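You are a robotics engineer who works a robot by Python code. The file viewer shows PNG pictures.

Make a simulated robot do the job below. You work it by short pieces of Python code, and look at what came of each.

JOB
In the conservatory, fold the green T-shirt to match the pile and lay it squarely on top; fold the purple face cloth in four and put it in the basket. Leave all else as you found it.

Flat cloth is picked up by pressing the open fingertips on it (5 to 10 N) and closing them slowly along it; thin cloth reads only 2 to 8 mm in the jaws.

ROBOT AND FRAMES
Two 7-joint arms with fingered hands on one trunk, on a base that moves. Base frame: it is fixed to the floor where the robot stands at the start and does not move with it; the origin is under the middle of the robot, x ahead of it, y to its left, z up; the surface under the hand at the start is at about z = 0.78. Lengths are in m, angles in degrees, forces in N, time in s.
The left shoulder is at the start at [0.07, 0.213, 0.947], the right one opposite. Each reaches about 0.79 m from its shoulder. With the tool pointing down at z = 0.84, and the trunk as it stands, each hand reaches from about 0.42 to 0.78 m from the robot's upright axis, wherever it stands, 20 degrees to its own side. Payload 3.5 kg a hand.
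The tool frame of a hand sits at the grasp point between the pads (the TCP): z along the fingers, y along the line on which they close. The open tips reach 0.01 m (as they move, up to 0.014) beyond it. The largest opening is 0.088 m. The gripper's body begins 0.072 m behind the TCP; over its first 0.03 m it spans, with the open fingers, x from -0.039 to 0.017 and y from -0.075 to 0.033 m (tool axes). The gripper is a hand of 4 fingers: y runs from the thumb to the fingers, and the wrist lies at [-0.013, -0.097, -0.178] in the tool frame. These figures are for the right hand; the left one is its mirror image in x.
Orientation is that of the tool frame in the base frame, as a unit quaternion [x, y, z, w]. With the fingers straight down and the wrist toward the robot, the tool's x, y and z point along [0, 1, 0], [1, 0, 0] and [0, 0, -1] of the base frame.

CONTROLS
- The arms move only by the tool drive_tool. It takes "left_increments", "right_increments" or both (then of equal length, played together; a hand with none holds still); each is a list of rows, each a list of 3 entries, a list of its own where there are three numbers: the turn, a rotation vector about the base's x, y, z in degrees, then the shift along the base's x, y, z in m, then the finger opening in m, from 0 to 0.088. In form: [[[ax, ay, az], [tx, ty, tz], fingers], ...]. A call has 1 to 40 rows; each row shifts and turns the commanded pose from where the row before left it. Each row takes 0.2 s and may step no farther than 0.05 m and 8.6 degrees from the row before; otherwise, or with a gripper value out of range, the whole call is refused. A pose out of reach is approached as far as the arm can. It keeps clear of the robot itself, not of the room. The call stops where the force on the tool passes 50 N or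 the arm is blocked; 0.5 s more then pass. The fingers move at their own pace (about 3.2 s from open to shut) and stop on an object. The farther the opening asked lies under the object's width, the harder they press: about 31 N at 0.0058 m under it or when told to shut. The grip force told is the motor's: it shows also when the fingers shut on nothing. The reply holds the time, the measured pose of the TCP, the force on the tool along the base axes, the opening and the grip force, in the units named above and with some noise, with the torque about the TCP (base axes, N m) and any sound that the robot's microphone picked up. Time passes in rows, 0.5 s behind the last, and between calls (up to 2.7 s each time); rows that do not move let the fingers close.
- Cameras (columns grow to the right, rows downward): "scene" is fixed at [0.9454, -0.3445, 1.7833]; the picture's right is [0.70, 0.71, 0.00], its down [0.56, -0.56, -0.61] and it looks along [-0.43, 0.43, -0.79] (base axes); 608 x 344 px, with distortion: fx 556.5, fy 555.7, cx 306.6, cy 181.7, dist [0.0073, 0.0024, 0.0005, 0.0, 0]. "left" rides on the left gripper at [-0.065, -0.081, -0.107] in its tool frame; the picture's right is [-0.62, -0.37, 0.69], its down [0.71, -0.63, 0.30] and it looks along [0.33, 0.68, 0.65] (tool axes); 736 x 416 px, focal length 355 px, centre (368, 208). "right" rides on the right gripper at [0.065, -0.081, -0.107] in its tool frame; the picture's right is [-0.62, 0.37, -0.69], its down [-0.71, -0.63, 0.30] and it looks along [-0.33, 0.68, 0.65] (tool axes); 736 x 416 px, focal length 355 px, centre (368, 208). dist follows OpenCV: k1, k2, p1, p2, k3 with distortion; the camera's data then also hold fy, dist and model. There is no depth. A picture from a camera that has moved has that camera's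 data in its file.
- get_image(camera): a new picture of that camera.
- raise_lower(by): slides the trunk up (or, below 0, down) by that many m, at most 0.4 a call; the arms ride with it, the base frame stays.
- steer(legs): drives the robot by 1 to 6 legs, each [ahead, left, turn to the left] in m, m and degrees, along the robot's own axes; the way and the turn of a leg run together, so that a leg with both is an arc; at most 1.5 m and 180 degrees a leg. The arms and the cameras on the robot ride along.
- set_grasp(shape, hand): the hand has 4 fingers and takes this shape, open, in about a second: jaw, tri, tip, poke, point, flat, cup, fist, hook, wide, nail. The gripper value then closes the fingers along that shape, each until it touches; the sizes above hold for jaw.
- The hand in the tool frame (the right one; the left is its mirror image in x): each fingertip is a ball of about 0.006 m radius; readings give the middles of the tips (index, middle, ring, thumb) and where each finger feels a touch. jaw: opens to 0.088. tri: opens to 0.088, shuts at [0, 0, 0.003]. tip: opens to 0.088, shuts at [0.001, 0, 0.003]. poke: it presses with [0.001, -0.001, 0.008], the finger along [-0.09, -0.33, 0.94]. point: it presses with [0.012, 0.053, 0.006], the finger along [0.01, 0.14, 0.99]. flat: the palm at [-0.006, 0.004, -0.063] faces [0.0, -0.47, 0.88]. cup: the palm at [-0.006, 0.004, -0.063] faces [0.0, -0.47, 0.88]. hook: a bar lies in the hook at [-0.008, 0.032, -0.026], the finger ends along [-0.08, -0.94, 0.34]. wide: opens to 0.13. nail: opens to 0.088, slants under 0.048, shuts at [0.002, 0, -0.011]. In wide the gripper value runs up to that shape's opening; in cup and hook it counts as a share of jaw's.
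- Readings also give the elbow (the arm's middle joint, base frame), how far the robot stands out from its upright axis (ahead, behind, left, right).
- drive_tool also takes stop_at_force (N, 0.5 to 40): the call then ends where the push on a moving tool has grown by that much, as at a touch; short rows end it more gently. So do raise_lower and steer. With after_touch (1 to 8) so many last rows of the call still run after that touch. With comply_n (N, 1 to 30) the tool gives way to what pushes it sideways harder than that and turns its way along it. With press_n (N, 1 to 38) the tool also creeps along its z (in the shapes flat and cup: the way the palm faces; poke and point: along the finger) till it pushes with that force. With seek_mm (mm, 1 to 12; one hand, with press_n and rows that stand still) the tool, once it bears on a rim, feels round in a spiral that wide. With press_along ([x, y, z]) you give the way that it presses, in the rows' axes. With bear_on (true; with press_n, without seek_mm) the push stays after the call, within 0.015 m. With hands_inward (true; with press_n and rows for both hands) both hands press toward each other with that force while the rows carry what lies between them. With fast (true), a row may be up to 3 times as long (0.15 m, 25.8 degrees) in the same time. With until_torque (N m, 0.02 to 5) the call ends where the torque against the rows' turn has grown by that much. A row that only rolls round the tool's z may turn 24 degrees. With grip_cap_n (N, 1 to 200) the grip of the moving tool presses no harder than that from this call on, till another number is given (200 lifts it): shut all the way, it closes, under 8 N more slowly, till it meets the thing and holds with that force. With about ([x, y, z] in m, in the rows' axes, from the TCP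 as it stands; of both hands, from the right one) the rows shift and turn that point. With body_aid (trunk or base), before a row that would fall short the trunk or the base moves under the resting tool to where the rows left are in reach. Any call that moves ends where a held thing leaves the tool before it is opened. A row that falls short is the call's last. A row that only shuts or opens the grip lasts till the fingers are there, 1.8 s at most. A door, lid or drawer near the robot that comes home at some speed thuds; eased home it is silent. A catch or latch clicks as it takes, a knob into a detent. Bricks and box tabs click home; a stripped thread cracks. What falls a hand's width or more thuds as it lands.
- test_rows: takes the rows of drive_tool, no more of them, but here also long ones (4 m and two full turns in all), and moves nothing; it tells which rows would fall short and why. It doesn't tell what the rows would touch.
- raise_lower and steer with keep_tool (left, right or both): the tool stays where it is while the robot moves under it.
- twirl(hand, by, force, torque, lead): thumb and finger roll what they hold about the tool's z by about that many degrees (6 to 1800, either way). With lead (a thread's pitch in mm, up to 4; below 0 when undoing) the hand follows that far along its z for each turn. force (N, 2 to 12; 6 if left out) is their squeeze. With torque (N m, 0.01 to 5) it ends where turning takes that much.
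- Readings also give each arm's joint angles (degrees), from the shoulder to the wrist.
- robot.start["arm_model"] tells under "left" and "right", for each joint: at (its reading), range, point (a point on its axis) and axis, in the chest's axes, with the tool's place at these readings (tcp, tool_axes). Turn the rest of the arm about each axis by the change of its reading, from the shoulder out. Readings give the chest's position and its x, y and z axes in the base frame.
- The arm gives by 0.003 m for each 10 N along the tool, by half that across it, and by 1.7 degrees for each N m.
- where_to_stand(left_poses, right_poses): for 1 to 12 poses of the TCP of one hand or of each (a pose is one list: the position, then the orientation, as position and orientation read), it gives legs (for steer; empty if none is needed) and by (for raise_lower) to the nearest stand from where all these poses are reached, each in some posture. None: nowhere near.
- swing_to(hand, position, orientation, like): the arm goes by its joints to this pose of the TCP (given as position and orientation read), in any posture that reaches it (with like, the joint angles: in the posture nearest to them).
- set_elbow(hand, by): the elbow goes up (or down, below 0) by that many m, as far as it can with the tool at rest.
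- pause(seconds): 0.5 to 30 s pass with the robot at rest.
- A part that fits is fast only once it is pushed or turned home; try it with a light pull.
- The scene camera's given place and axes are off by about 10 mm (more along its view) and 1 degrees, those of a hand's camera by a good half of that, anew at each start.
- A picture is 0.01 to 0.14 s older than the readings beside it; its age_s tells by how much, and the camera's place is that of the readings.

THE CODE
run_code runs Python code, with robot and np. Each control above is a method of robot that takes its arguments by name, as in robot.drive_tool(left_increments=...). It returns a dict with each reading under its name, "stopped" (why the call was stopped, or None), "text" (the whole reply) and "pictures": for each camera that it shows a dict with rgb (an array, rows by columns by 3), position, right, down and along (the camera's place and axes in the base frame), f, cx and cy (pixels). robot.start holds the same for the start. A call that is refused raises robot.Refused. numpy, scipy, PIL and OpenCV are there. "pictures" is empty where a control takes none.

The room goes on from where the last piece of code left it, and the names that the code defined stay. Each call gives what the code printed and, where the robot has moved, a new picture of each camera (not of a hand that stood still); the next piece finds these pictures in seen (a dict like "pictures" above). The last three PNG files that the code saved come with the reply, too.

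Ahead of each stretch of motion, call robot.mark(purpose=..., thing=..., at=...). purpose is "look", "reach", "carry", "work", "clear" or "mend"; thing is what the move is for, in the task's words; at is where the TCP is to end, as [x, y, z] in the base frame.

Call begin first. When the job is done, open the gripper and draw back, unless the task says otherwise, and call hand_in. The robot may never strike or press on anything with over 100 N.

Request:
begin()

```text
The code runs in /workdir/runs/start0.
t: 0.0
left_position: [0.4488, 0.1441, 0.9352]
left_orientation: [0.707, 0.707, -0.001, 0.001]
left_force: [0.0, 0.0, 0.0]
left_torque: [0.0, 0.0, 0.0]
left_finger_gap: 0.0876
left_finger_force: 0.0
left_shape: jaw
left_fingertips: [[-0.005, 0.0495, 0.0026], [0.0092, 0.0496, 0.0032], [0.0226, 0.0504, -0.0001], [0.0001, -0.0494, 0.0011]]
left_joint angles: [152.1, 34.5, 64.5, 120.9, 70.4, -12.1, -5.9]
left_elbow: [0.2023, 0.3578, 1.169]
right_position: [0.5333, -0.1727, 1.0384]
right_orientation: [0.705, 0.71, 0.004, 0.0]
right_force: [0.0, 0.0, 0.0]
right_torque: [0.0, 0.0, 0.0]
right_finger_gap: 0.0876
right_finger_force: 0.2
right_shape: jaw
right_fingertips: [[0.005, 0.0489, 0.0024], [-0.009, 0.0499, 0.0028], [-0.0226, 0.0497, -0.0005], [0.0001, -0.0493, 0.0012]]
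right_joint angles: [153.4, 24.2, 56.5, 83.2, 70.3, -26.2, -33.5]
right_elbow: [0.2091, -0.3119, 1.189]
trunk travel left (down, up): [-0.51, 0.33]
robot x, y, heading: [-0.0008, -0.003, -0.2]
stands out: [0.6, 0.26, 0.43, 0.39]
chest position: [0.0024, 0.0001, 0.9527]
chest axes: [[1.0, 0.0, -0.0027], [0.0, 1.0, -0.0001], [0.0027, 0.0001, 1.0]]
at 0 s; pictures: scene, right, left
```

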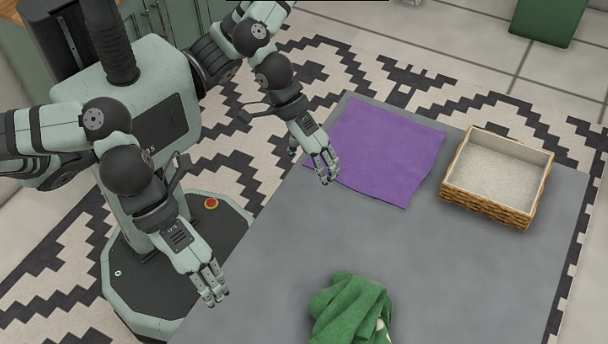

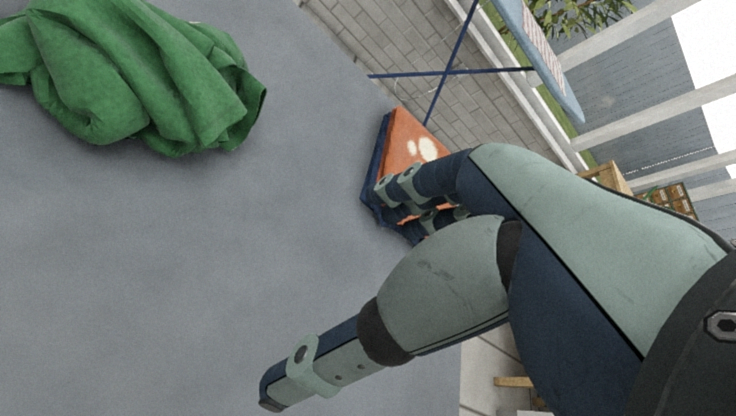

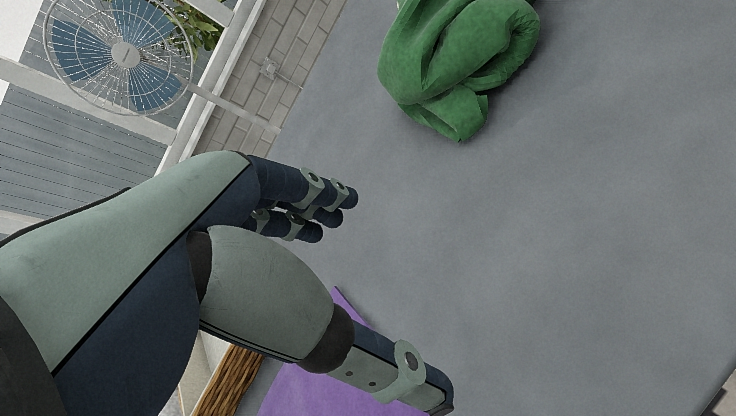

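```python
import numpy as np, cv2, os, json
from PIL import Image
print(robot.start.keys())
for k,v in robot.start['pictures'].items():
    print(k,{kk:(vv if kk!='rgb' else vv.shape) for kk,vv in v.items()})
print(robot.start['arm_model'])
print(os.getcwd(), os.listdir('.'))
P=robot.start['pictures']
for k in P:
    Image.fromarray(P[k]['rgb']).resize((P[k]['rgb'].shape[1]*2,P[k]['rgb'].shape[0]*2),Image.LANCZOS).save(f's_{k}.png')
```

```text
dict_keys(['stopped', 'text', 't', 'left_position', 'left_orientation', 'left_force', 'left_torque', 'left_finger_gap', 'left_finger_force', 'left_shape', 'left_fingertips', 'left_joint angles', 'left_elbow', 'right_position', 'right_orientation', 'right_force', 'right_torque', 'right_finger_gap', 'right_finger_force', 'right_shape', 'right_fingertips', 'right_joint angles', 'right_elbow', 'trunk travel left (down, up)', 'robot x, y, heading', 'stands out', 'chest position', 'chest axes', 'pictures', 'arm_model'])
scene {'position': array([ 0.9454, -0.3445,  1.7833]), 'right': array([0.7048, 0.7094, 0.    ]), 'down': array([ 0.5627, -0.5591, -0.609 ]), 'along': array([-0.432 ,  0.4292, -0.7932]), 'f': 556.5, 'cx': 306.6, 'cy': 181.7, 'fy': 555.7, 'dist': array([0.0073, 0.0024, 0.0005, 0.    , 0.    ]), 'model': 'radial', 'age_s': 0.113, 'rgb': (344, 608, 3)}
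right {'position': array([ 0.4504, -0.1082,  1.1453]), 'right': array([ 0.3692, -0.6215,  0.6909]), 'down': array([-0.6227, -0.7173, -0.3125]), 'along': array([ 0.6898, -0.3149, -0.652 ]), 'f': 354.7, 'cx': 368.0, 'cy': 208.0, 'age_s': 0.094, 'rgb': (416, 736, 3)}
left {'position': array([0.367 , 0.0789, 1.042 ]), 'right': array([-0.3665, -0.6209, -0.6929]), 'down': array([-0.6315,  0.713 , -0.305 ]), 'along': array([ 0.6834,  0.3258, -0.6533]), 'f': 354.7, 'cx': 368.0, 'cy': 208.0, 'age_s': 0.094, 'rgb': (416, 736, 3)}
{'left': {'at': [152.08, 34.47, 64.54, 120.94, 70.35, -12.05, -5.94], 'range': [[-66.0, 170.0], [-23.0, 147.0], [-147.0, 147.0], [2.0, 144.0], [-84.0, 84.0], [-115.0, 115.0], [-172.0, 172.0]], 'point': [[0.0675, 0.1453, -0.0056], [0.0675, 0.2128, -0.0056], [0.1015, 0.2629, 0.0589], [0.1987, 0.3583, 0.2169], [0.2912, 0.1553, 0.2035], [0.346, 0.1568, 0.1563], [0.3793, 0.1568, 0.1126]], 'axis': [[0.0, -1.0, -0.0001], [-0.8848, 0.0, 0.4659], [-0.3841, -0.5659, -0.7295], [0.6856, 0.3544, -0.6359], [0.6474, 0.1026, 0.7552], [0.083, -0.9945, 0.064], [-0.6057, 0.0006, 0.7957]], 'slides': [False, False, False, False, False, False, False], 'tcp': [0.4438, 0.1441, -0.021], 'tool_axes': [[-0.0007, 1.0, -0.0013], [1.0, 0.0007, 0.0049], [0.0049, -0.0013, -1.0]]}, 'right': {'at': [153.38, 24.22, 56.53, 83.18, 70.35, -26.19, -33.52], 'range': [[-66.0, 170.0], [-23.0, 147.0], [-147.0, 147.0], [2.0, 144.0], [-84.0, 84.0], [-115.0, 115.0], [-172.0, 172.0]], 'point': [[0.0675, -0.1455, -0.0057], [0.0675, -0.213, -0.0057], [0.1035, -0.2493, 0.0666], [0.2061, -0.312, 0.237], [0.3685, -0.1699, 0.295], [0.4292, -0.1869, 0.2597], [0.4628, -0.1865, 0.2161]], 'axis': [[0.0, -1.0, -0.0001], [0.8952, 0.0, -0.4457], [0.4065, -0.4103, 0.8163], [-0.6458, 0.503, 0.5744], [-0.3269, 0.4978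, -0.8034], [-0.4326, -0.8346, -0.3411], [0.6097, 0.0079, -0.7926]], 'slides': [False, False, False, False, False, False, False], 'tcp': [0.5278, -0.1728, 0.0829], 'tool_axes': [[-0.0062, 1.0, 0.0052], [0.9999, 0.0062, 0.0099], [0.0099, 0.0053, -0.9999]]}}
/workdir/runs/start0 ['now.json', '.link', '.new', '.mark', '.shown', 'printed.txt', 'pics']
at 0 s; pictures: s_scene.png, s_right.png, s_left.png
```

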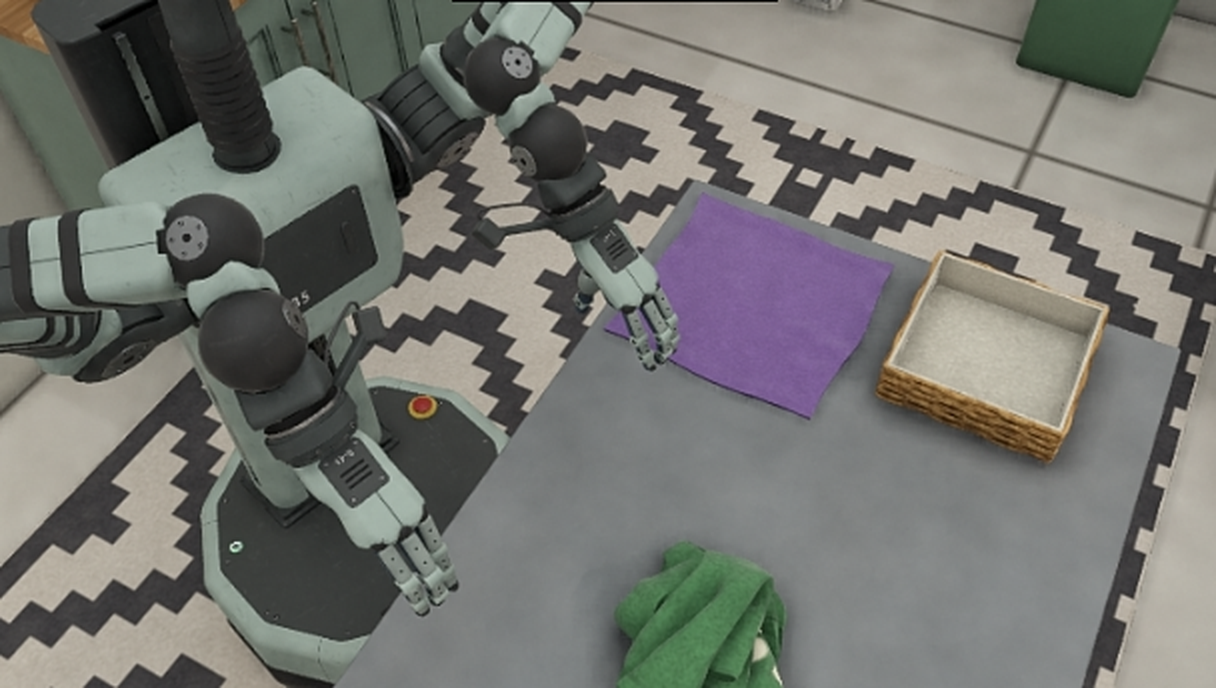

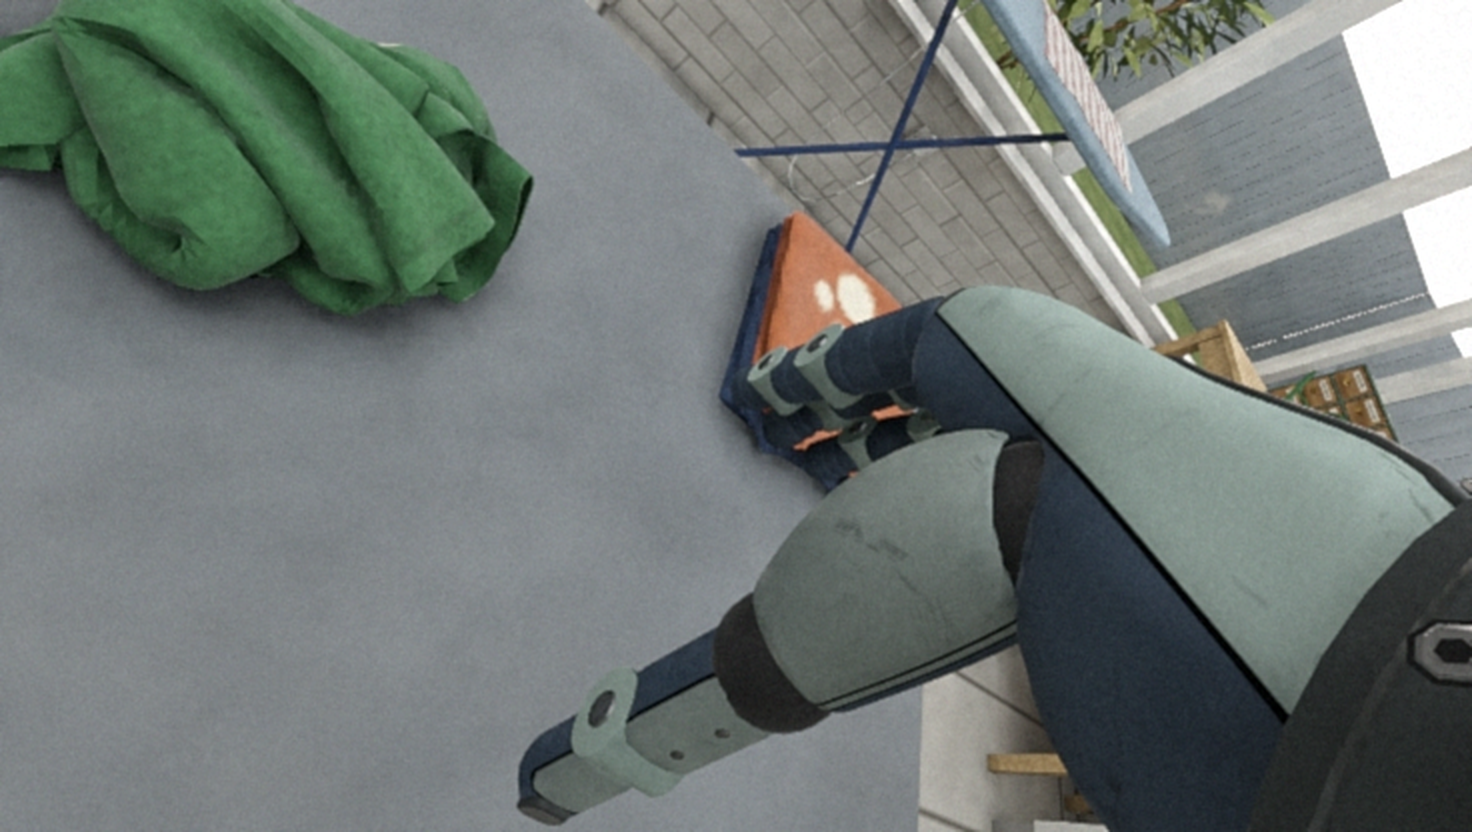

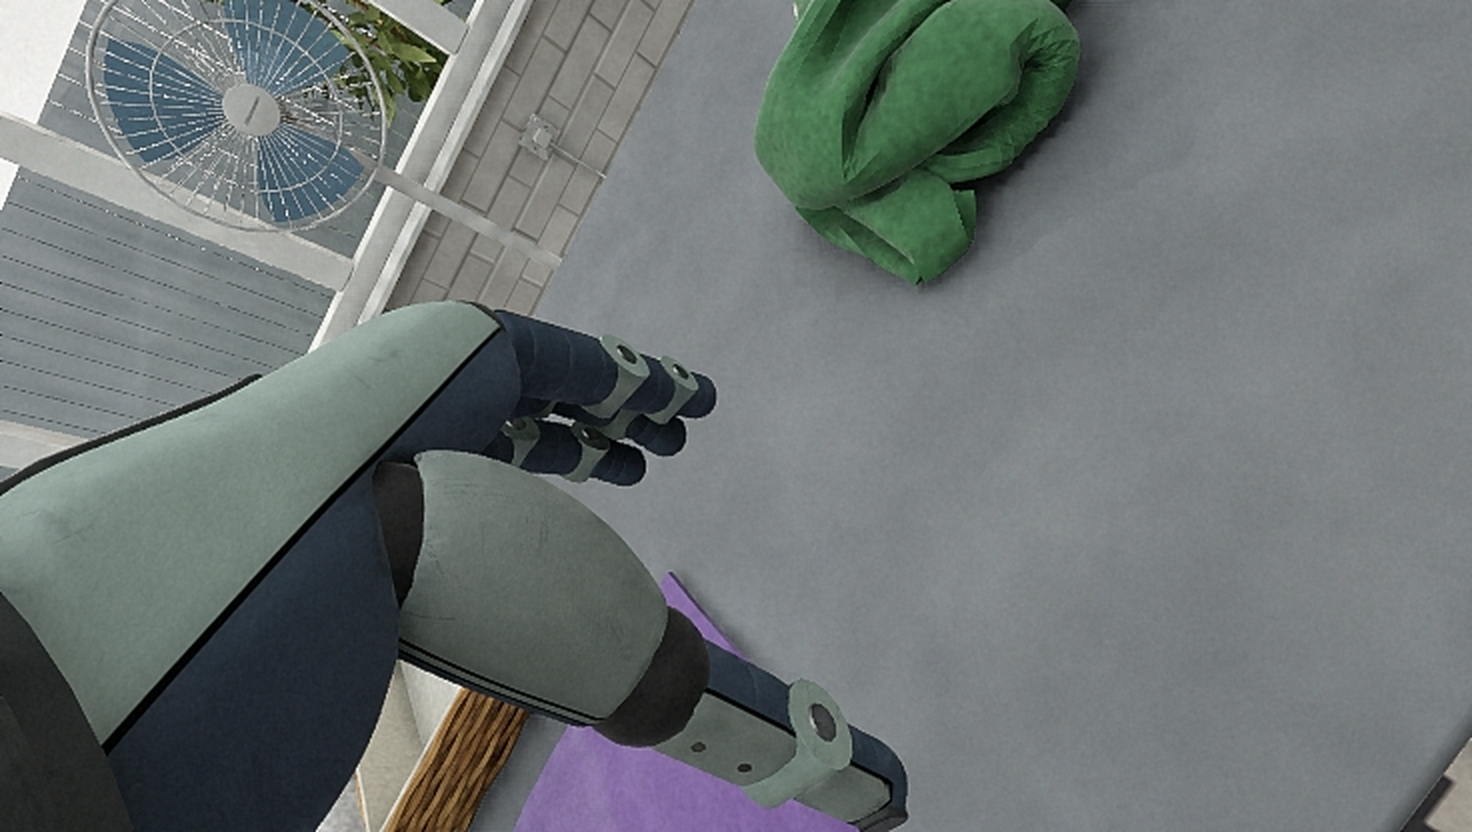

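```python
from scipy.spatial.transform import Rotation as Rot
ZT=0.78
def proj(p,X):
    X=np.asarray(X,float); d=X-p['position']
    z=d@p['along']; x=(d@p['right'])/z; y=(d@p['down'])/z
    if 'dist' in p and p['dist'] is not None:
        k1,k2,p1,p2,k3=p['dist']; r2=x*x+y*y
        s=1+k1*r2+k2*r2**2+k3*r2**3
        x,y=x*s+2*p1*x*y+p2*(r2+2*x*x), y*s+p1*(r2+2*y*y)+2*p2*x*y
    return np.stack([p['cx']+p['f']*x,p['cy']+p.get('fy',p['f'])*y],-1),z
def ray(p,u,v):
    x=(u-p['cx'])/p['f']; y=(v-p['cy'])/p.get('fy',p['f'])
    if 'dist' in p and p['dist'] is not None:
        k1,k2,p1,p2,k3=p['dist']; x0,y0=x,y
        for _ in range(5):
            r2=x*x+y*y; s=1+k1*r2+k2*r2**2+k3*r2**3
            x=(x0-(2*p1*x*y+p2*(r2+2*x*x)))/s; y=(y0-(p1*(r2+2*y*y)+2*p2*x*y))/s
    d=p['along']+x*p['right']+y*p['down']; return d/np.linalg.norm(d)
def bp(p,u,v,z=None):
    z=ZT if z is None else z
    d=ray(p,u,v); return p['position']+d*(z-p['position'][2])/d[2]
def tri(obs):
    A=np.zeros((3,3));b=np.zeros(3)
    for p,u,v in obs:
        d=ray(p,u,v);M=np.eye(3)-np.outer(d,d);A+=M;b+=M@p['position']
    X=np.linalg.solve(A,b)
    return X,[float(np.linalg.norm(np.cross(X-p['position'],ray(p,u,v)))) for p,u,v in obs]
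def ortho(p,z=None,xr=(0.2,1.2),yr=(-0.9,0.8),res=0.0015,grid=0.1,fn=None):
    # picture: up = +x, left = +y
    z=ZT if z is None else z
    xs=np.arange(xr[1],xr[0],-res); ys=np.arange(yr[1],yr[0],-res)
    X=np.stack(list(np.meshgrid(xs,ys,indexing='ij'))+[np.full((len(xs),len(ys)),z)],-1)
    uv,dep=proj(p,X); uv[dep<0.02]=-100
    im=cv2.remap(np.ascontiguousarray(p['rgb']),uv[...,0].astype(np.float32),uv[...,1].astype(np.float32),cv2.INTER_CUBIC)
    im=np.ascontiguousarray(im)
    if grid:
        ov=im.copy()
        for x in np.arange(np.ceil(xr[0]/grid)*grid,xr[1]+1e-6,grid):
            r=int(round((xr[1]-x)/res)); cv2.line(ov,(0,r),(im.shape[1],r),(255,255,0),1)
        for y in np.arange(np.ceil(yr[0]/grid)*grid,yr[1]+1e-6,grid):
            c=int(round((yr[1]-y)/res)); cv2.line(ov,(c,0),(c,im.shape[0]),(255,255,0),1)
        im=cv2.addWeighted(ov,0.3,im,0.7,0)
        for x in np.arange(np.ceil(xr[0]/grid)*grid,xr[1]+1e-6,grid):
            r=int(round((xr[1]-x)/res)); cv2.putText(im,f'{x:.2f}',(2,r-2),0,0.4,(255,255,0),1)
        for y in np.arange(np.ceil(yr[0]/grid)*grid,yr[1]+1e-6,grid):
            c=int(round((yr[1]-y)/res)); cv2.putText(im,f'{y:.2f}',(c+2,12),0,0.4,(255,255,0),1)
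    if fn: Image.fromarray(im).save(fn)
    return im
P0=robot.start['pictures']
for k in P0: ortho(P0[k],fn=f'o_{k}.png')
```

```text
at 0 s; pictures: o_scene.png, o_right.png, o_left.png
```

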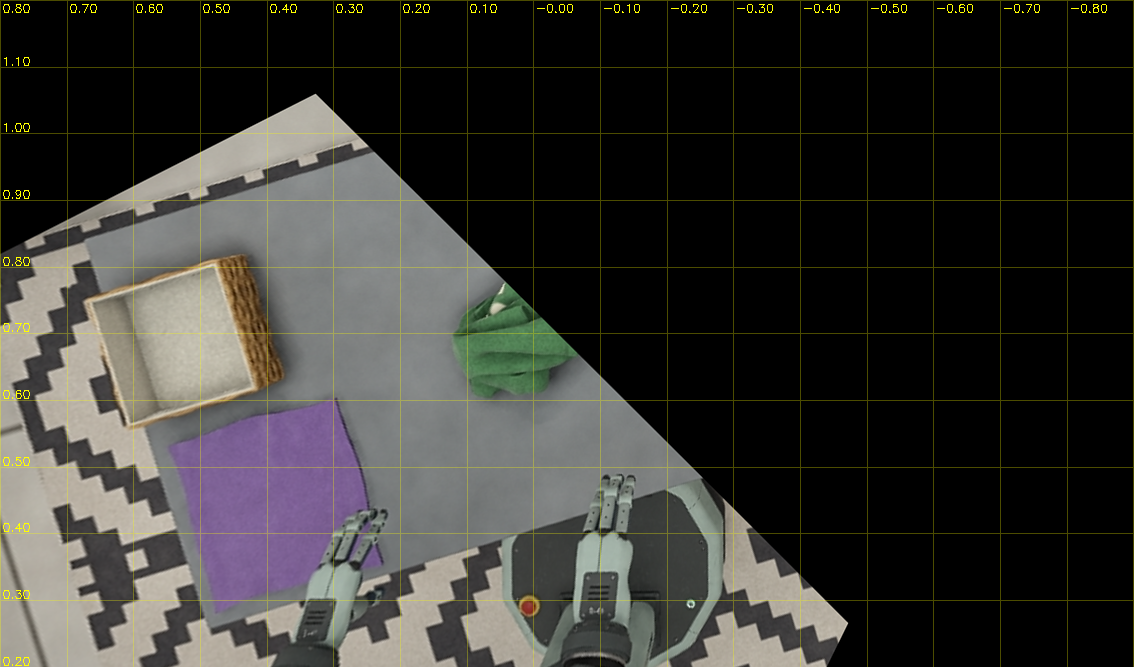

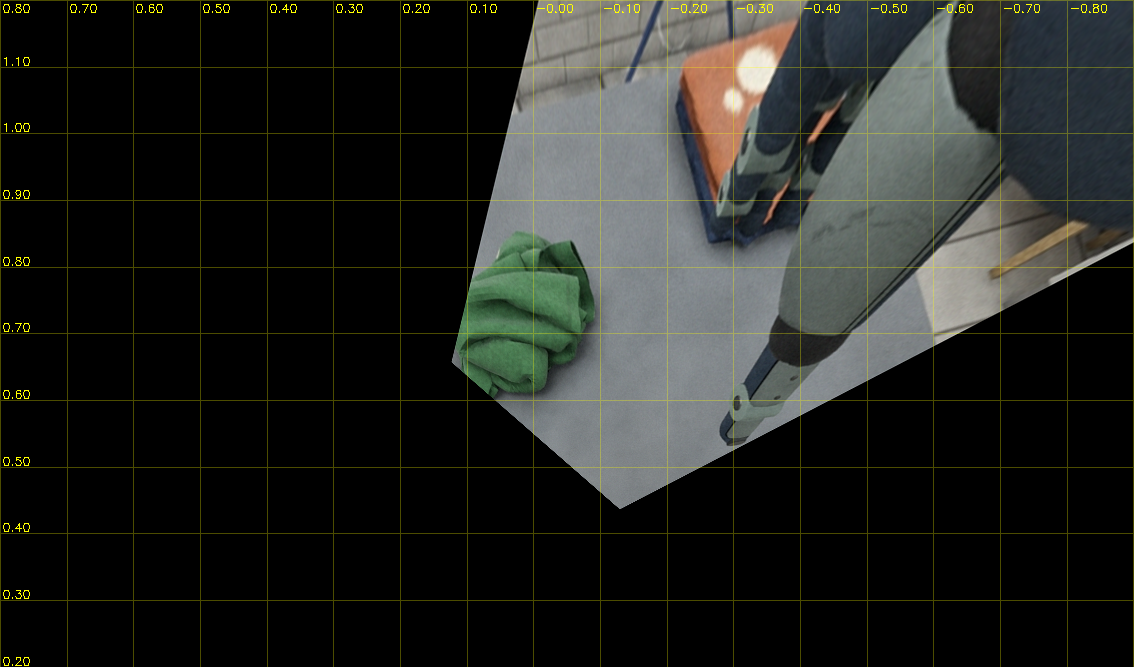

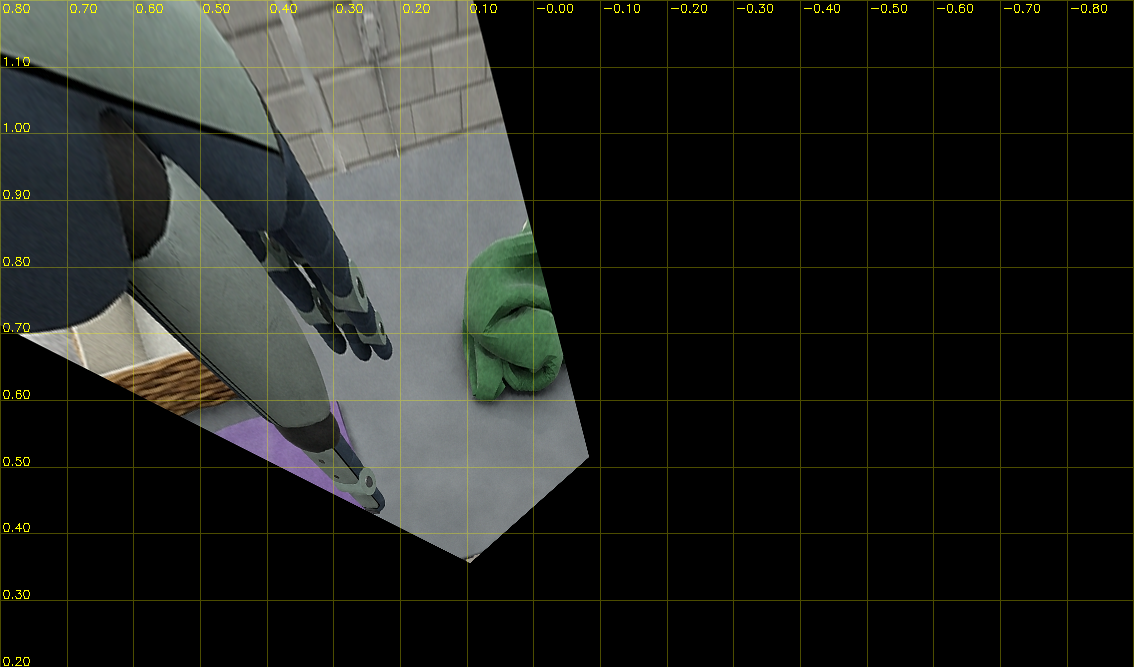

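```python
ortho(P0['scene'],z=0.0,xr=(-1.2,1.0),yr=(-0.9,1.5),res=0.003,grid=0.2,fn='floor.png')
s=P0['scene']
for nm,uv in dict(nl=(348,91),fl=(590,174),n1=(168,343),n2=(254,220),f1=(543,343)).items(): print(nm,bp(s,*uv).round(3))
print(bp(P0['right'],292,0).round(3),bp(P0['right'],393,107).round(3),bp(P0['right'],461,345).round(3),bp(P0['right'],460,415).round(3))
print(bp(P0['left'],347,0).round(3),bp(P0['left'],268,155).round(3),bp(P0['left'],700,415).round(3))
AM=robot.start['arm_model']
def fk(hand,q,allpts=False):
    m=AM[hand]; R=np.eye(3); t=np.zeros(3); pts=[];axs=[]
    for i in range(7):
        a=np.array(m['axis'][i]);a=a/np.linalg.norm(a);p=np.array(m['point'][i])
        pts.append(R@p+t);axs.append(R@a)
        Ri=Rot.from_rotvec(a*np.radians(q[i]-m['at'][i])).as_matrix()
        t=t+R@(p-Ri@p); R=R@Ri
    T=R@np.array(m['tcp'])+t; RR=R@np.array(m['tool_axes']).T
    return (T,RR,np.array(pts),np.array(axs)) if allpts else (T,RR)
def ik(hand,pos,R,q0=None,iters=80,margin=4):
    m=AM[hand]; lo=np.array(m['range'])[:,0]+margin; hi=np.array(m['range'])[:,1]-margin
    q=np.array(m['at'] if q0 is None else q0,float)
    for it in range(iters):
        T,RR,pts,axs=fk(hand,q,True)
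        e=np.r_[pos-T,0.2*Rot.from_matrix(R@RR.T).as_rotvec()]
        if np.linalg.norm(e)<5e-4: break
        J=np.vstack([np.cross(axs,T-pts).T,0.2*axs.T])
        act=np.ones(7,bool)
        for _ in range(3):
            Ja=J*act; dq=Ja.T@np.linalg.solve(Ja@Ja.T+1e-4*np.eye(6),e)
            bad=((q<=lo)&(dq<0))|((q>=hi)&(dq>0))
            if not bad.any(): break
            act&=~bad
        dq=np.degrees(dq); dq*=min(1,15/max(1e-9,abs(dq).max())); q=np.clip(q+dq,lo,hi)
    return q,np.linalg.norm(e)
RD=np.array([[0,1,0],[1,0,0],[0,0,-1.]]).T
def Rtool(yaw=0,pitch=0,roll=0):
    # yaw about z; pitch>0: fingers point forward; roll about the forward axis
    return Rot.from_euler('z',yaw,degrees=True).as_matrix()@Rot.from_euler('y',-pitch,degrees=True).as_matrix()@Rot.from_euler('x',roll,degrees=True).as_matrix()@RD
for cz in (0.95,1.1,1.25):
  print('chest z',cz)
  for yaw in (-45,0,45,90):
    row=''
    for x in np.arange(0.25,0.85,0.05):
        q,e=ik('right',np.array([x,-0.2,0.785-cz]),Rtool(yaw)); row+=f' {x:.2f}'+('+' if e<2e-3 else '-')
    print(yaw,row)
```

```text
nl [0.264 0.484 0.78 ]
fl [0.841 0.675 0.78 ]
n1 [ 0.486 -0.251  0.78 ]
n2 [0.393 0.044 0.78 ]
f1 [0.976 0.243 0.78 ]
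[1.028 0.033 0.78 ] [ 1.085 -0.218  0.78 ] [ 0.788 -0.574  0.78 ] [ 0.686 -0.607  0.78 ]
[1.017 0.045 0.78 ] [0.927 0.329 0.78 ] [0.362 0.107 0.78 ]
chest z 0.95
-45  0.25- 0.30- 0.35- 0.40+ 0.45+ 0.50+ 0.55+ 0.60+ 0.65+ 0.70+ 0.75- 0.80-
0  0.25- 0.30- 0.35- 0.40- 0.45+ 0.50+ 0.55+ 0.60+ 0.65+ 0.70+ 0.75+ 0.80-
45  0.25- 0.30- 0.35- 0.40+ 0.45+ 0.50+ 0.55+ 0.60+ 0.65+ 0.70+ 0.75- 0.80-
90  0.25- 0.30+ 0.35+ 0.40+ 0.45+ 0.50+ 0.55+ 0.60+ 0.65- 0.70- 0.75- 0.80-
chest z 1.1
-45  0.25- 0.30- 0.35+ 0.40+ 0.45+ 0.50+ 0.55+ 0.60+ 0.65+ 0.70+ 0.75- 0.80-
0  0.25- 0.30- 0.35- 0.40+ 0.45+ 0.50+ 0.55+ 0.60+ 0.65+ 0.70+ 0.75- 0.80-
45  0.25- 0.30- 0.35+ 0.40+ 0.45+ 0.50+ 0.55+ 0.60+ 0.65+ 0.70+ 0.75- 0.80-
90  0.25- 0.30+ 0.35+ 0.40+ 0.45+ 0.50+ 0.55+ 0.60+ 0.65- 0.70- 0.75- 0.80-
chest z 1.25
-45  0.25- 0.30+ 0.35+ 0.40+ 0.45+ 0.50+ 0.55+ 0.60+ 0.65+ 0.70- 0.75- 0.80-
0  0.25+ 0.30+ 0.35+ 0.40+ 0.45+ 0.50+ 0.55+ 0.60+ 0.65+ 0.70- 0.75- 0.80-
45  0.25+ 0.30+ 0.35+ 0.40+ 0.45+ 0.50+ 0.55+ 0.60+ 0.65- 0.70- 0.75- 0.80-
90  0.25+ 0.30+ 0.35+ 0.40+ 0.45+ 0.50+ 0.55+ 0.60- 0.65- 0.70- 0.75- 0.80-
at 0 s; pictures: floor.png
```

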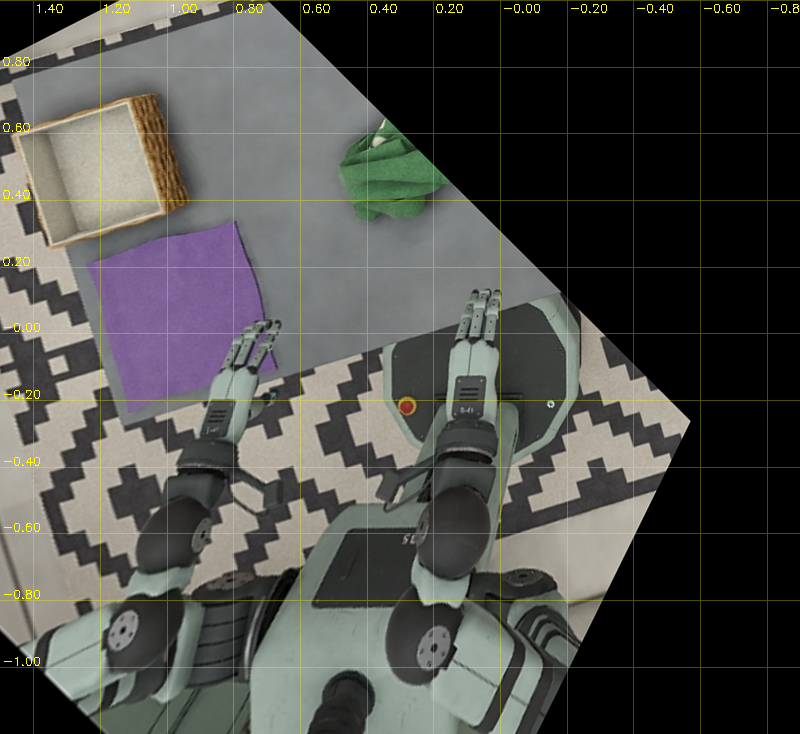

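```python
TH=17.4
RT=Rot.from_euler('z',TH,degrees=True).as_matrix()
def B(p): return RT@np.asarray(p,float)      # table frame (u,v,z) -> base
def T(p): return RT.T@np.asarray(p,float)
def tp(p):
    q=dict(p)
    for k in ('position','right','down','along'): q[k]=T(p[k])
    return q
S={k:v for k,v in robot.start.items()}
def upd(r,show=True):
    for k,v in r.items():
        if k!='pictures': S[k]=v
    if show: st()
    return r
def pos(h): return T(S[h+'_position'])
def ori(h): return RT.T@Rot.from_quat(S[h+'_orientation']).as_matrix()
def ypr(h): 
    e=Rot.from_matrix(ori(h)@RD.T).as_euler('ZYX',degrees=True); return np.array([e[0],-e[1],e[2]])
def basepose():
    x,y,h=S['robot x, y, heading']; p=T([x,y,0]); return np.array([p[0],p[1],h-TH])
def st():
    print('t',S['t'],'stopped',S['stopped'],'base',basepose().round(3),'chest z',S['chest position'][2])
    for h in ('left','right'):
        print(' ',h,pos(h).round(4),'ypr',ypr(h).round(1),'F',T(S[h+'_force']).round(1),'gap',S[h+'_finger_gap'],'grip',S[h+'_finger_force'],'q',np.round(S[h+'_joint angles']).astype(int).tolist())
def goto(u,v,hd=0,**kw):
    b=basepose(); d=np.array([u-b[0],v-b[1],0]); th=hd-b[2]
    d=Rot.from_euler('z',-b[2]-th/2,degrees=True).apply(d)
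    k=1 if abs(th)<0.1 else np.radians(th/2)/np.sin(np.radians(th/2))
    return upd(robot.steer(legs=[[float(d[0]*k),float(d[1]*k),float(th)]],**kw))
def mark(purpose,thing,at): robot.mark(purpose=purpose,thing=thing,at=[float(x) for x in B(at)])
def pics(*names): 
    out={}
    for n in (names or ('scene','left','right')):
        r=robot.get_image(camera=n); out[n]=tp(r['pictures'][n])
    return out
TXR=(0.3,1.1);TYR=(-0.85,0.45)
mark('reach','green T-shirt',[0.6,-0.38,1.24])
upd(robot.raise_lower(by=0.2))
goto(0.06,-0.22,0)
P1=pics()
for k in P1: ortho(P1[k],xr=TXR,yr=TYR,res=0.00125,fn=f'o_{k}.png')
```

```text
t 2.9 stopped None base [-2.00e-03 -3.00e-03 -1.76e+01] chest z 1.1521
  left [0.4715 0.0027 1.134 ] ypr [-17.4  -0.2  -0.1] F [-0.  -0.1  0. ] gap 0.0876 grip 0.2 q [152, 34, 65, 121, 70, -12, -6]
  right [ 0.4579 -0.3243  1.2378] ypr [-17.    0.2   0.3] F [ 0.1 -0.3 -0.2] gap 0.0876 grip 0.0 q [153, 24, 56, 83, 70, -26, -34]
t 4.8 stopped None base [ 0.064 -0.222  0.5  ] chest z 1.152
  left [ 0.5066 -0.0708  1.1358] ypr [ 0.6  0.  -0.3] F [-0.  -0.1  0.2] gap 0.0876 grip 0.0 q [152, 34, 65, 121, 70, -12, -6]
  right [ 0.5935 -0.3866  1.2405] ypr [0.9 0.3 0.1] F [ 0.3  0.1 -0.1] gap 0.0876 grip 0.1 q [154, 24, 56, 83, 70, -26, -34]
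at 5 s; pictures: scene, right, left, o_scene.png, o_left.png, o_right.png
```

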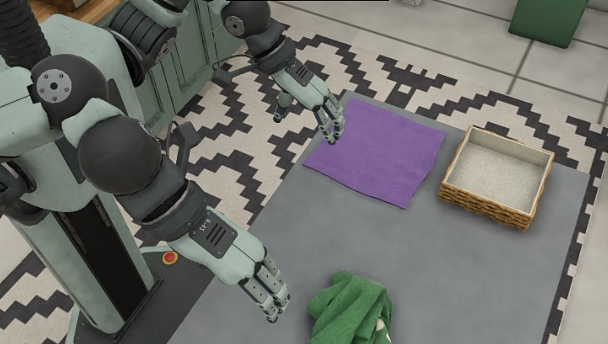

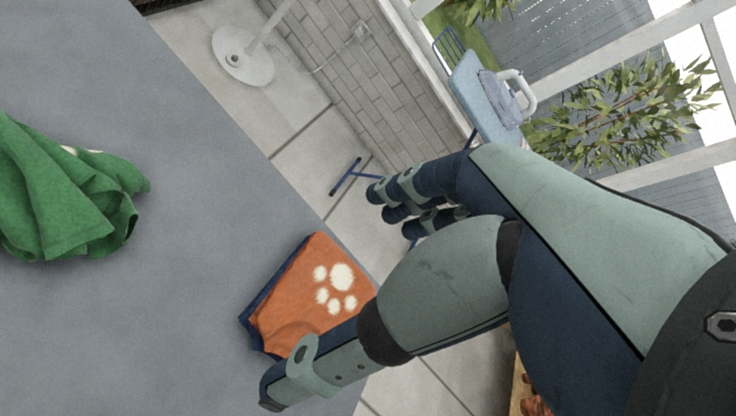

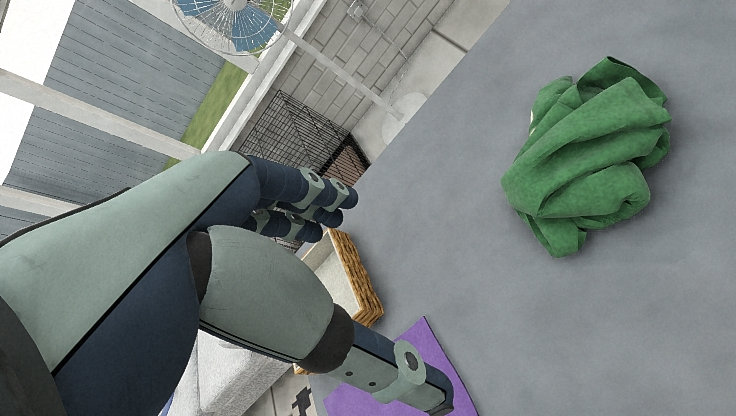

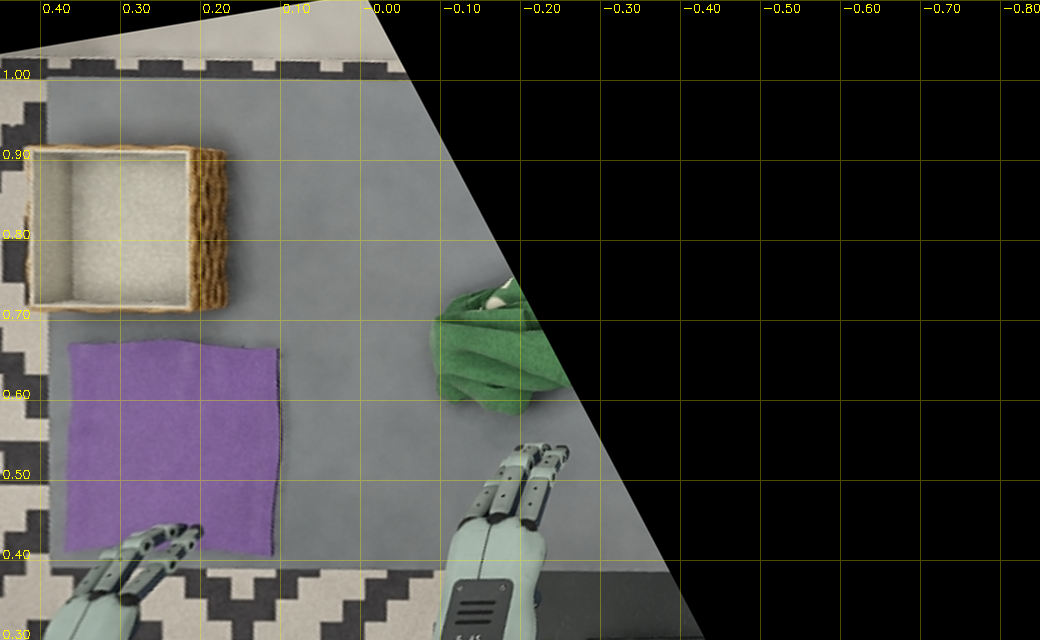

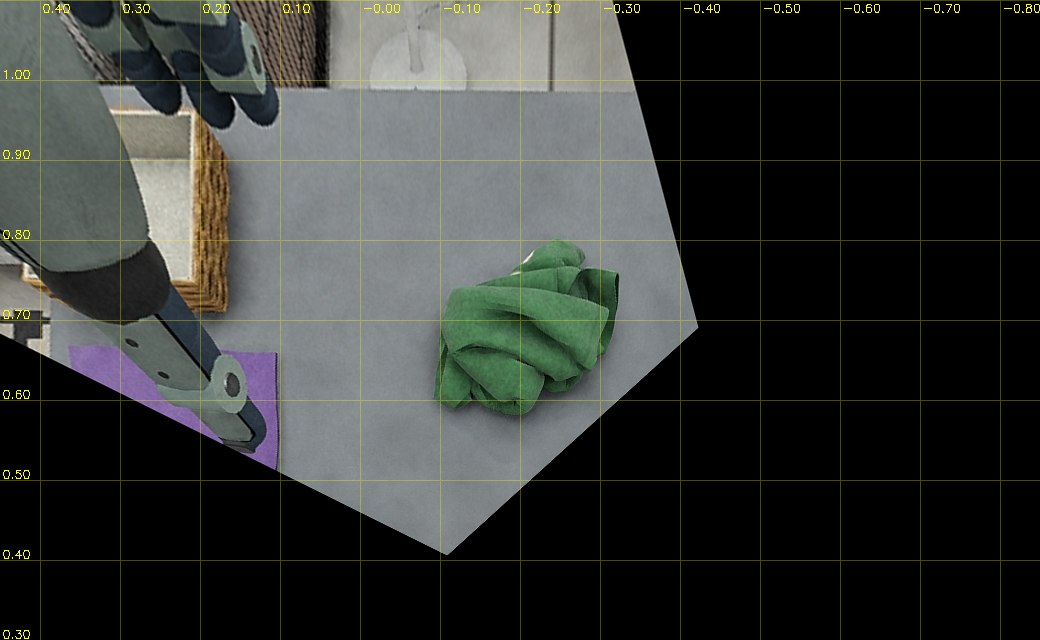

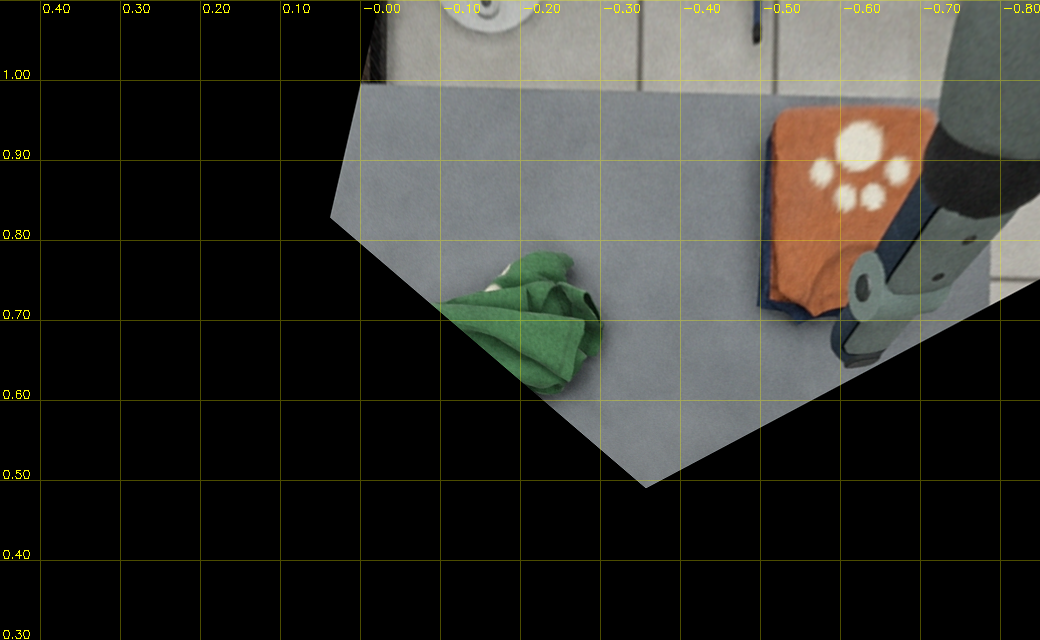

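```python
def avgpic(n,N=4):
    ps=[robot.get_image(camera=n)['pictures'][n] for _ in range(N)]
    p=tp(ps[-1]); p['rgb']=np.mean([q['rgb'] for q in ps],0).round().astype(np.uint8); return p
def crop(p,box,k=4,fn='c.png',gamma=0.8,ticks=True):
    x0,y0,x1,y1=box
    im=p['rgb'][y0:y1,x0:x1].astype(np.float32)/255
    im=cv2.resize(im,None,fx=k,fy=k,interpolation=cv2.INTER_CUBIC).clip(0,1)**gamma
    im=np.ascontiguousarray((im*255).astype(np.uint8))
    if ticks:
        for x in range((x0//20+1)*20,x1,20):
            c=int((x-x0+0.5)*k);cv2.line(im,(c,0),(c,8),(255,255,0),1);cv2.putText(im,str(x),(c-12,20),0,0.4,(255,255,0),1)
        for y in range((y0//20+1)*20,y1,20):
            c=int((y-y0+0.5)*k);cv2.line(im,(0,c),(8,c),(255,255,0),1);cv2.putText(im,str(y),(10,c+4),0,0.4,(255,255,0),1)
    Image.fromarray(im).save(fn)
P1={n:avgpic(n) for n in ('scene','left','right')}
crop(P1['left'],(480,40,700,270),5,'c1.png'); crop(P1['right'],(0,90,190,290),5,'c2.png'); crop(P1['right'],(220,210,400,416),5,'c3.png')
print(S['t'])
```

```text
4.8
at 5 s; pictures: c1.png, c2.png, c3.png
```

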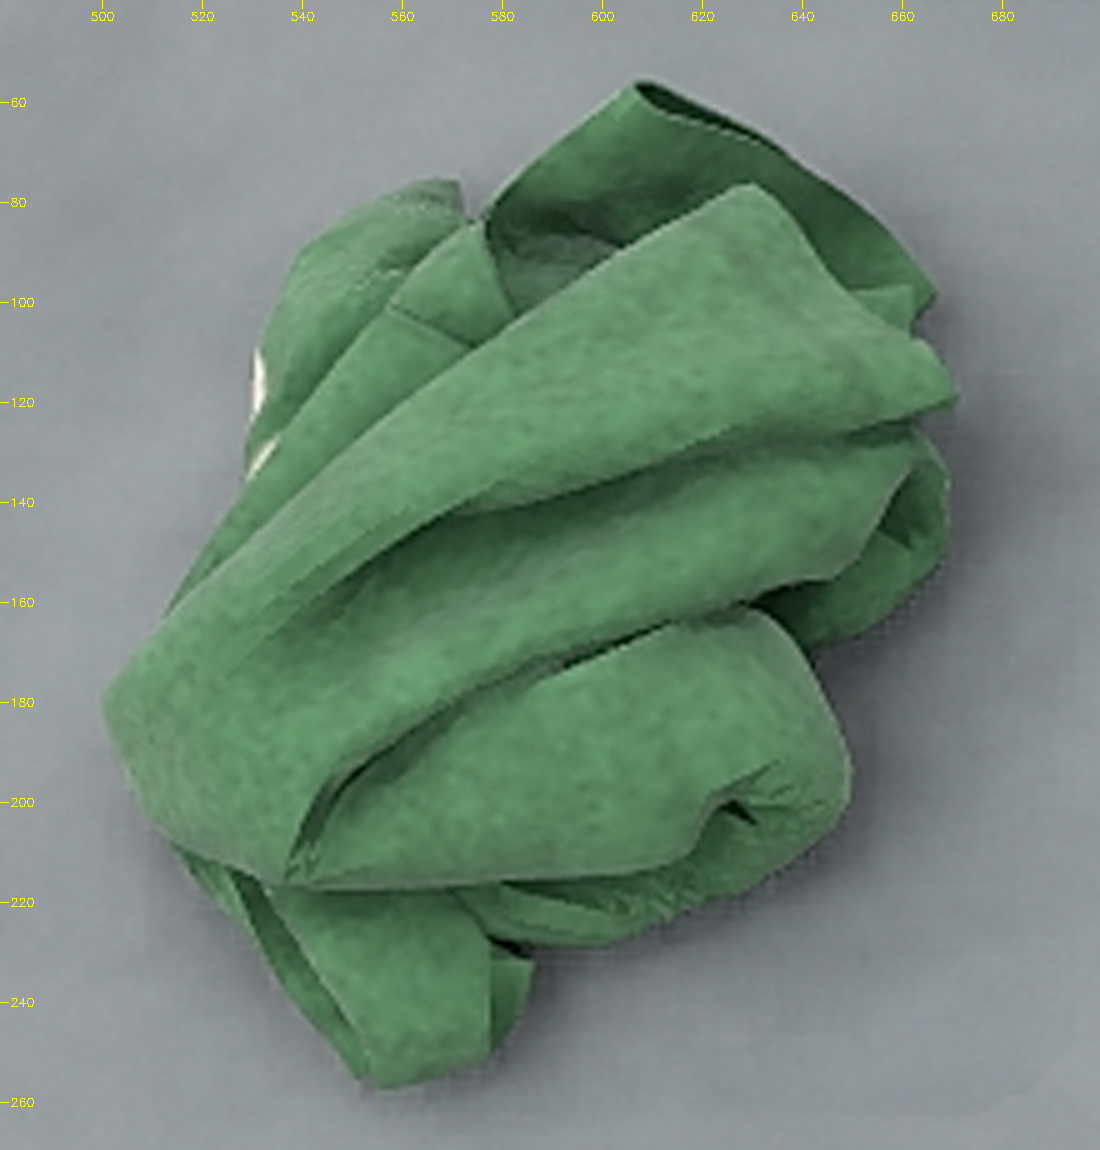

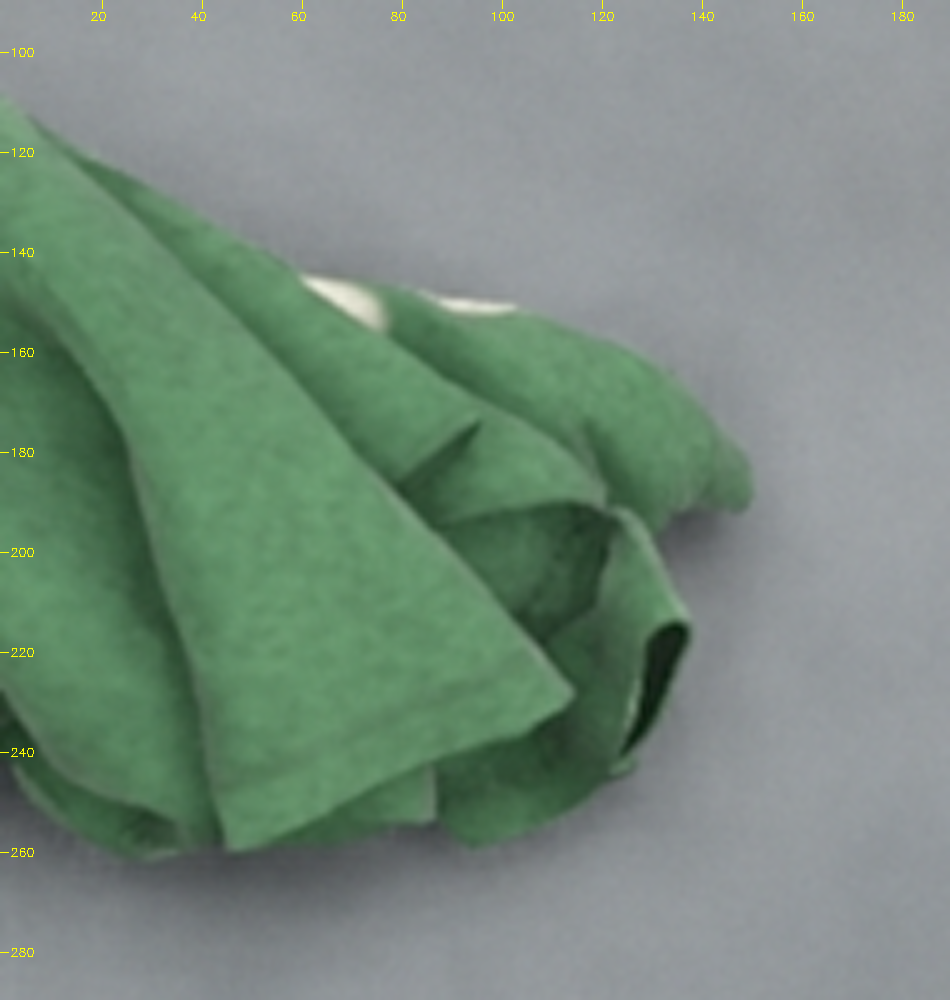

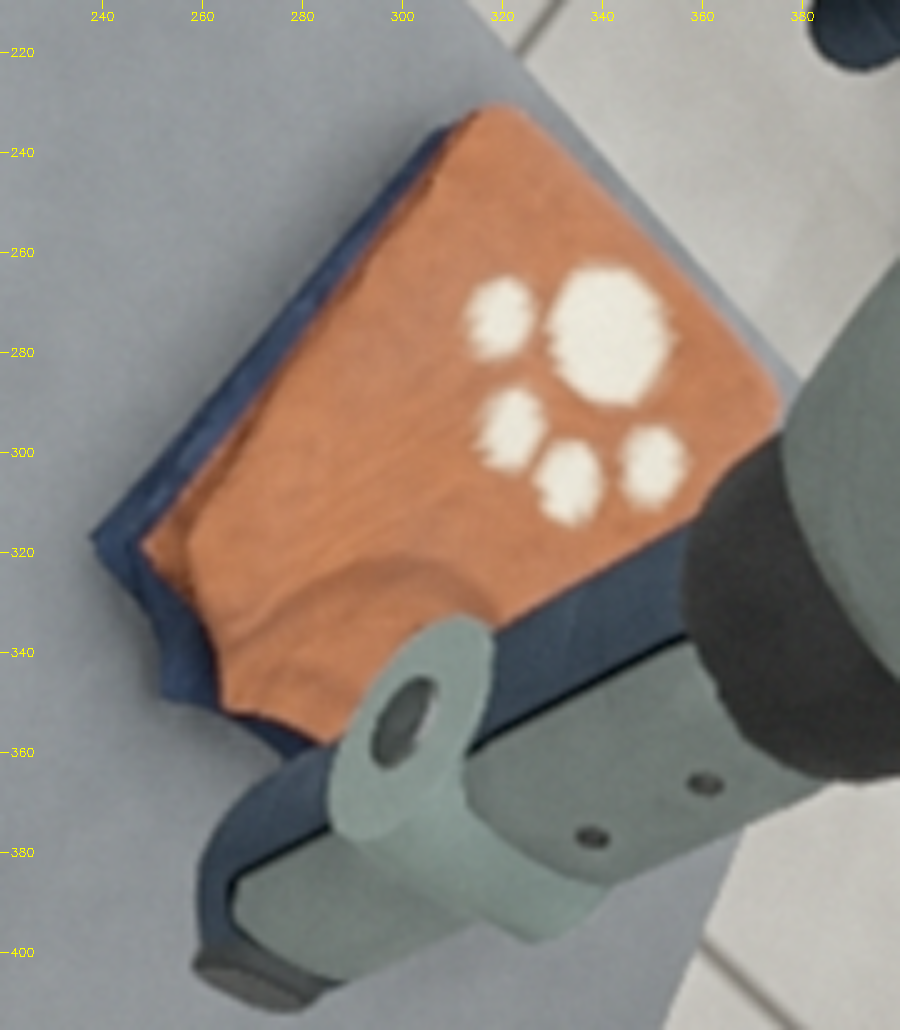

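```python
L,Rr=P1['left'],P1['right']
for nm,a,b in [('A',(630,77),(114,228)),('B',(670.5,119),(45,259)),('C',(607,56),(137,215)),('D',(575,84),(120,190)),('E',(570,76),(149,190)),('F',(661,97),(86,254)),('G',(558,101),(95,174)),('H',(666,99),(94,259))]:
    X,e=tri([(L,*a),(Rr,*b)]);print(nm,X.round(3),np.round(e,4))
R0=tp(P0['right'])
crop(R0,(340,90,460,260),6,'c1.png')
for nm,a,b in [('pad',(427.5,149),(341.5,276.5)),('toe',(411.5,147),(319.5,273)),('navy corner',(360,198),(238,317)),('far left',(398,106),(318,230))]:
    X,e=tri([(R0,*a),(Rr,*b)]);print(nm,X.round(3),np.round(e,4))
crop(P1['scene'],(290,255,410,344),8,'c2.png')
crop(R0,(0,0,290,180),4,'c3.png')
```

```text
A [ 0.676 -0.285  0.843] [0.0033 0.0033]
B [ 0.61  -0.267  0.842] [0.0011 0.0011]
C [ 0.702 -0.289  0.86 ] [0.0008 0.0008]
D [ 0.715 -0.253  0.849] [0.0015 0.0015]
E [ 0.757 -0.27   0.812] [0.002 0.002]
F [ 0.642 -0.287  0.826] [0.0011 0.0011]
G [ 0.704 -0.225  0.863] [0.0011 0.0011]
H [ 0.649 -0.296  0.802] [0.0014 0.0014]
pad [ 0.89  -0.604  0.818] [0.0009 0.0009]
toe [ 0.859 -0.56   0.818] [0.0012 0.0012]
navy corner [ 0.715 -0.495  0.788] [0.0015 0.0015]
far left [ 0.923 -0.509  0.82 ] [0.0026 0.0026]
at 5 s; pictures: c1.png, c2.png, c3.png
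```

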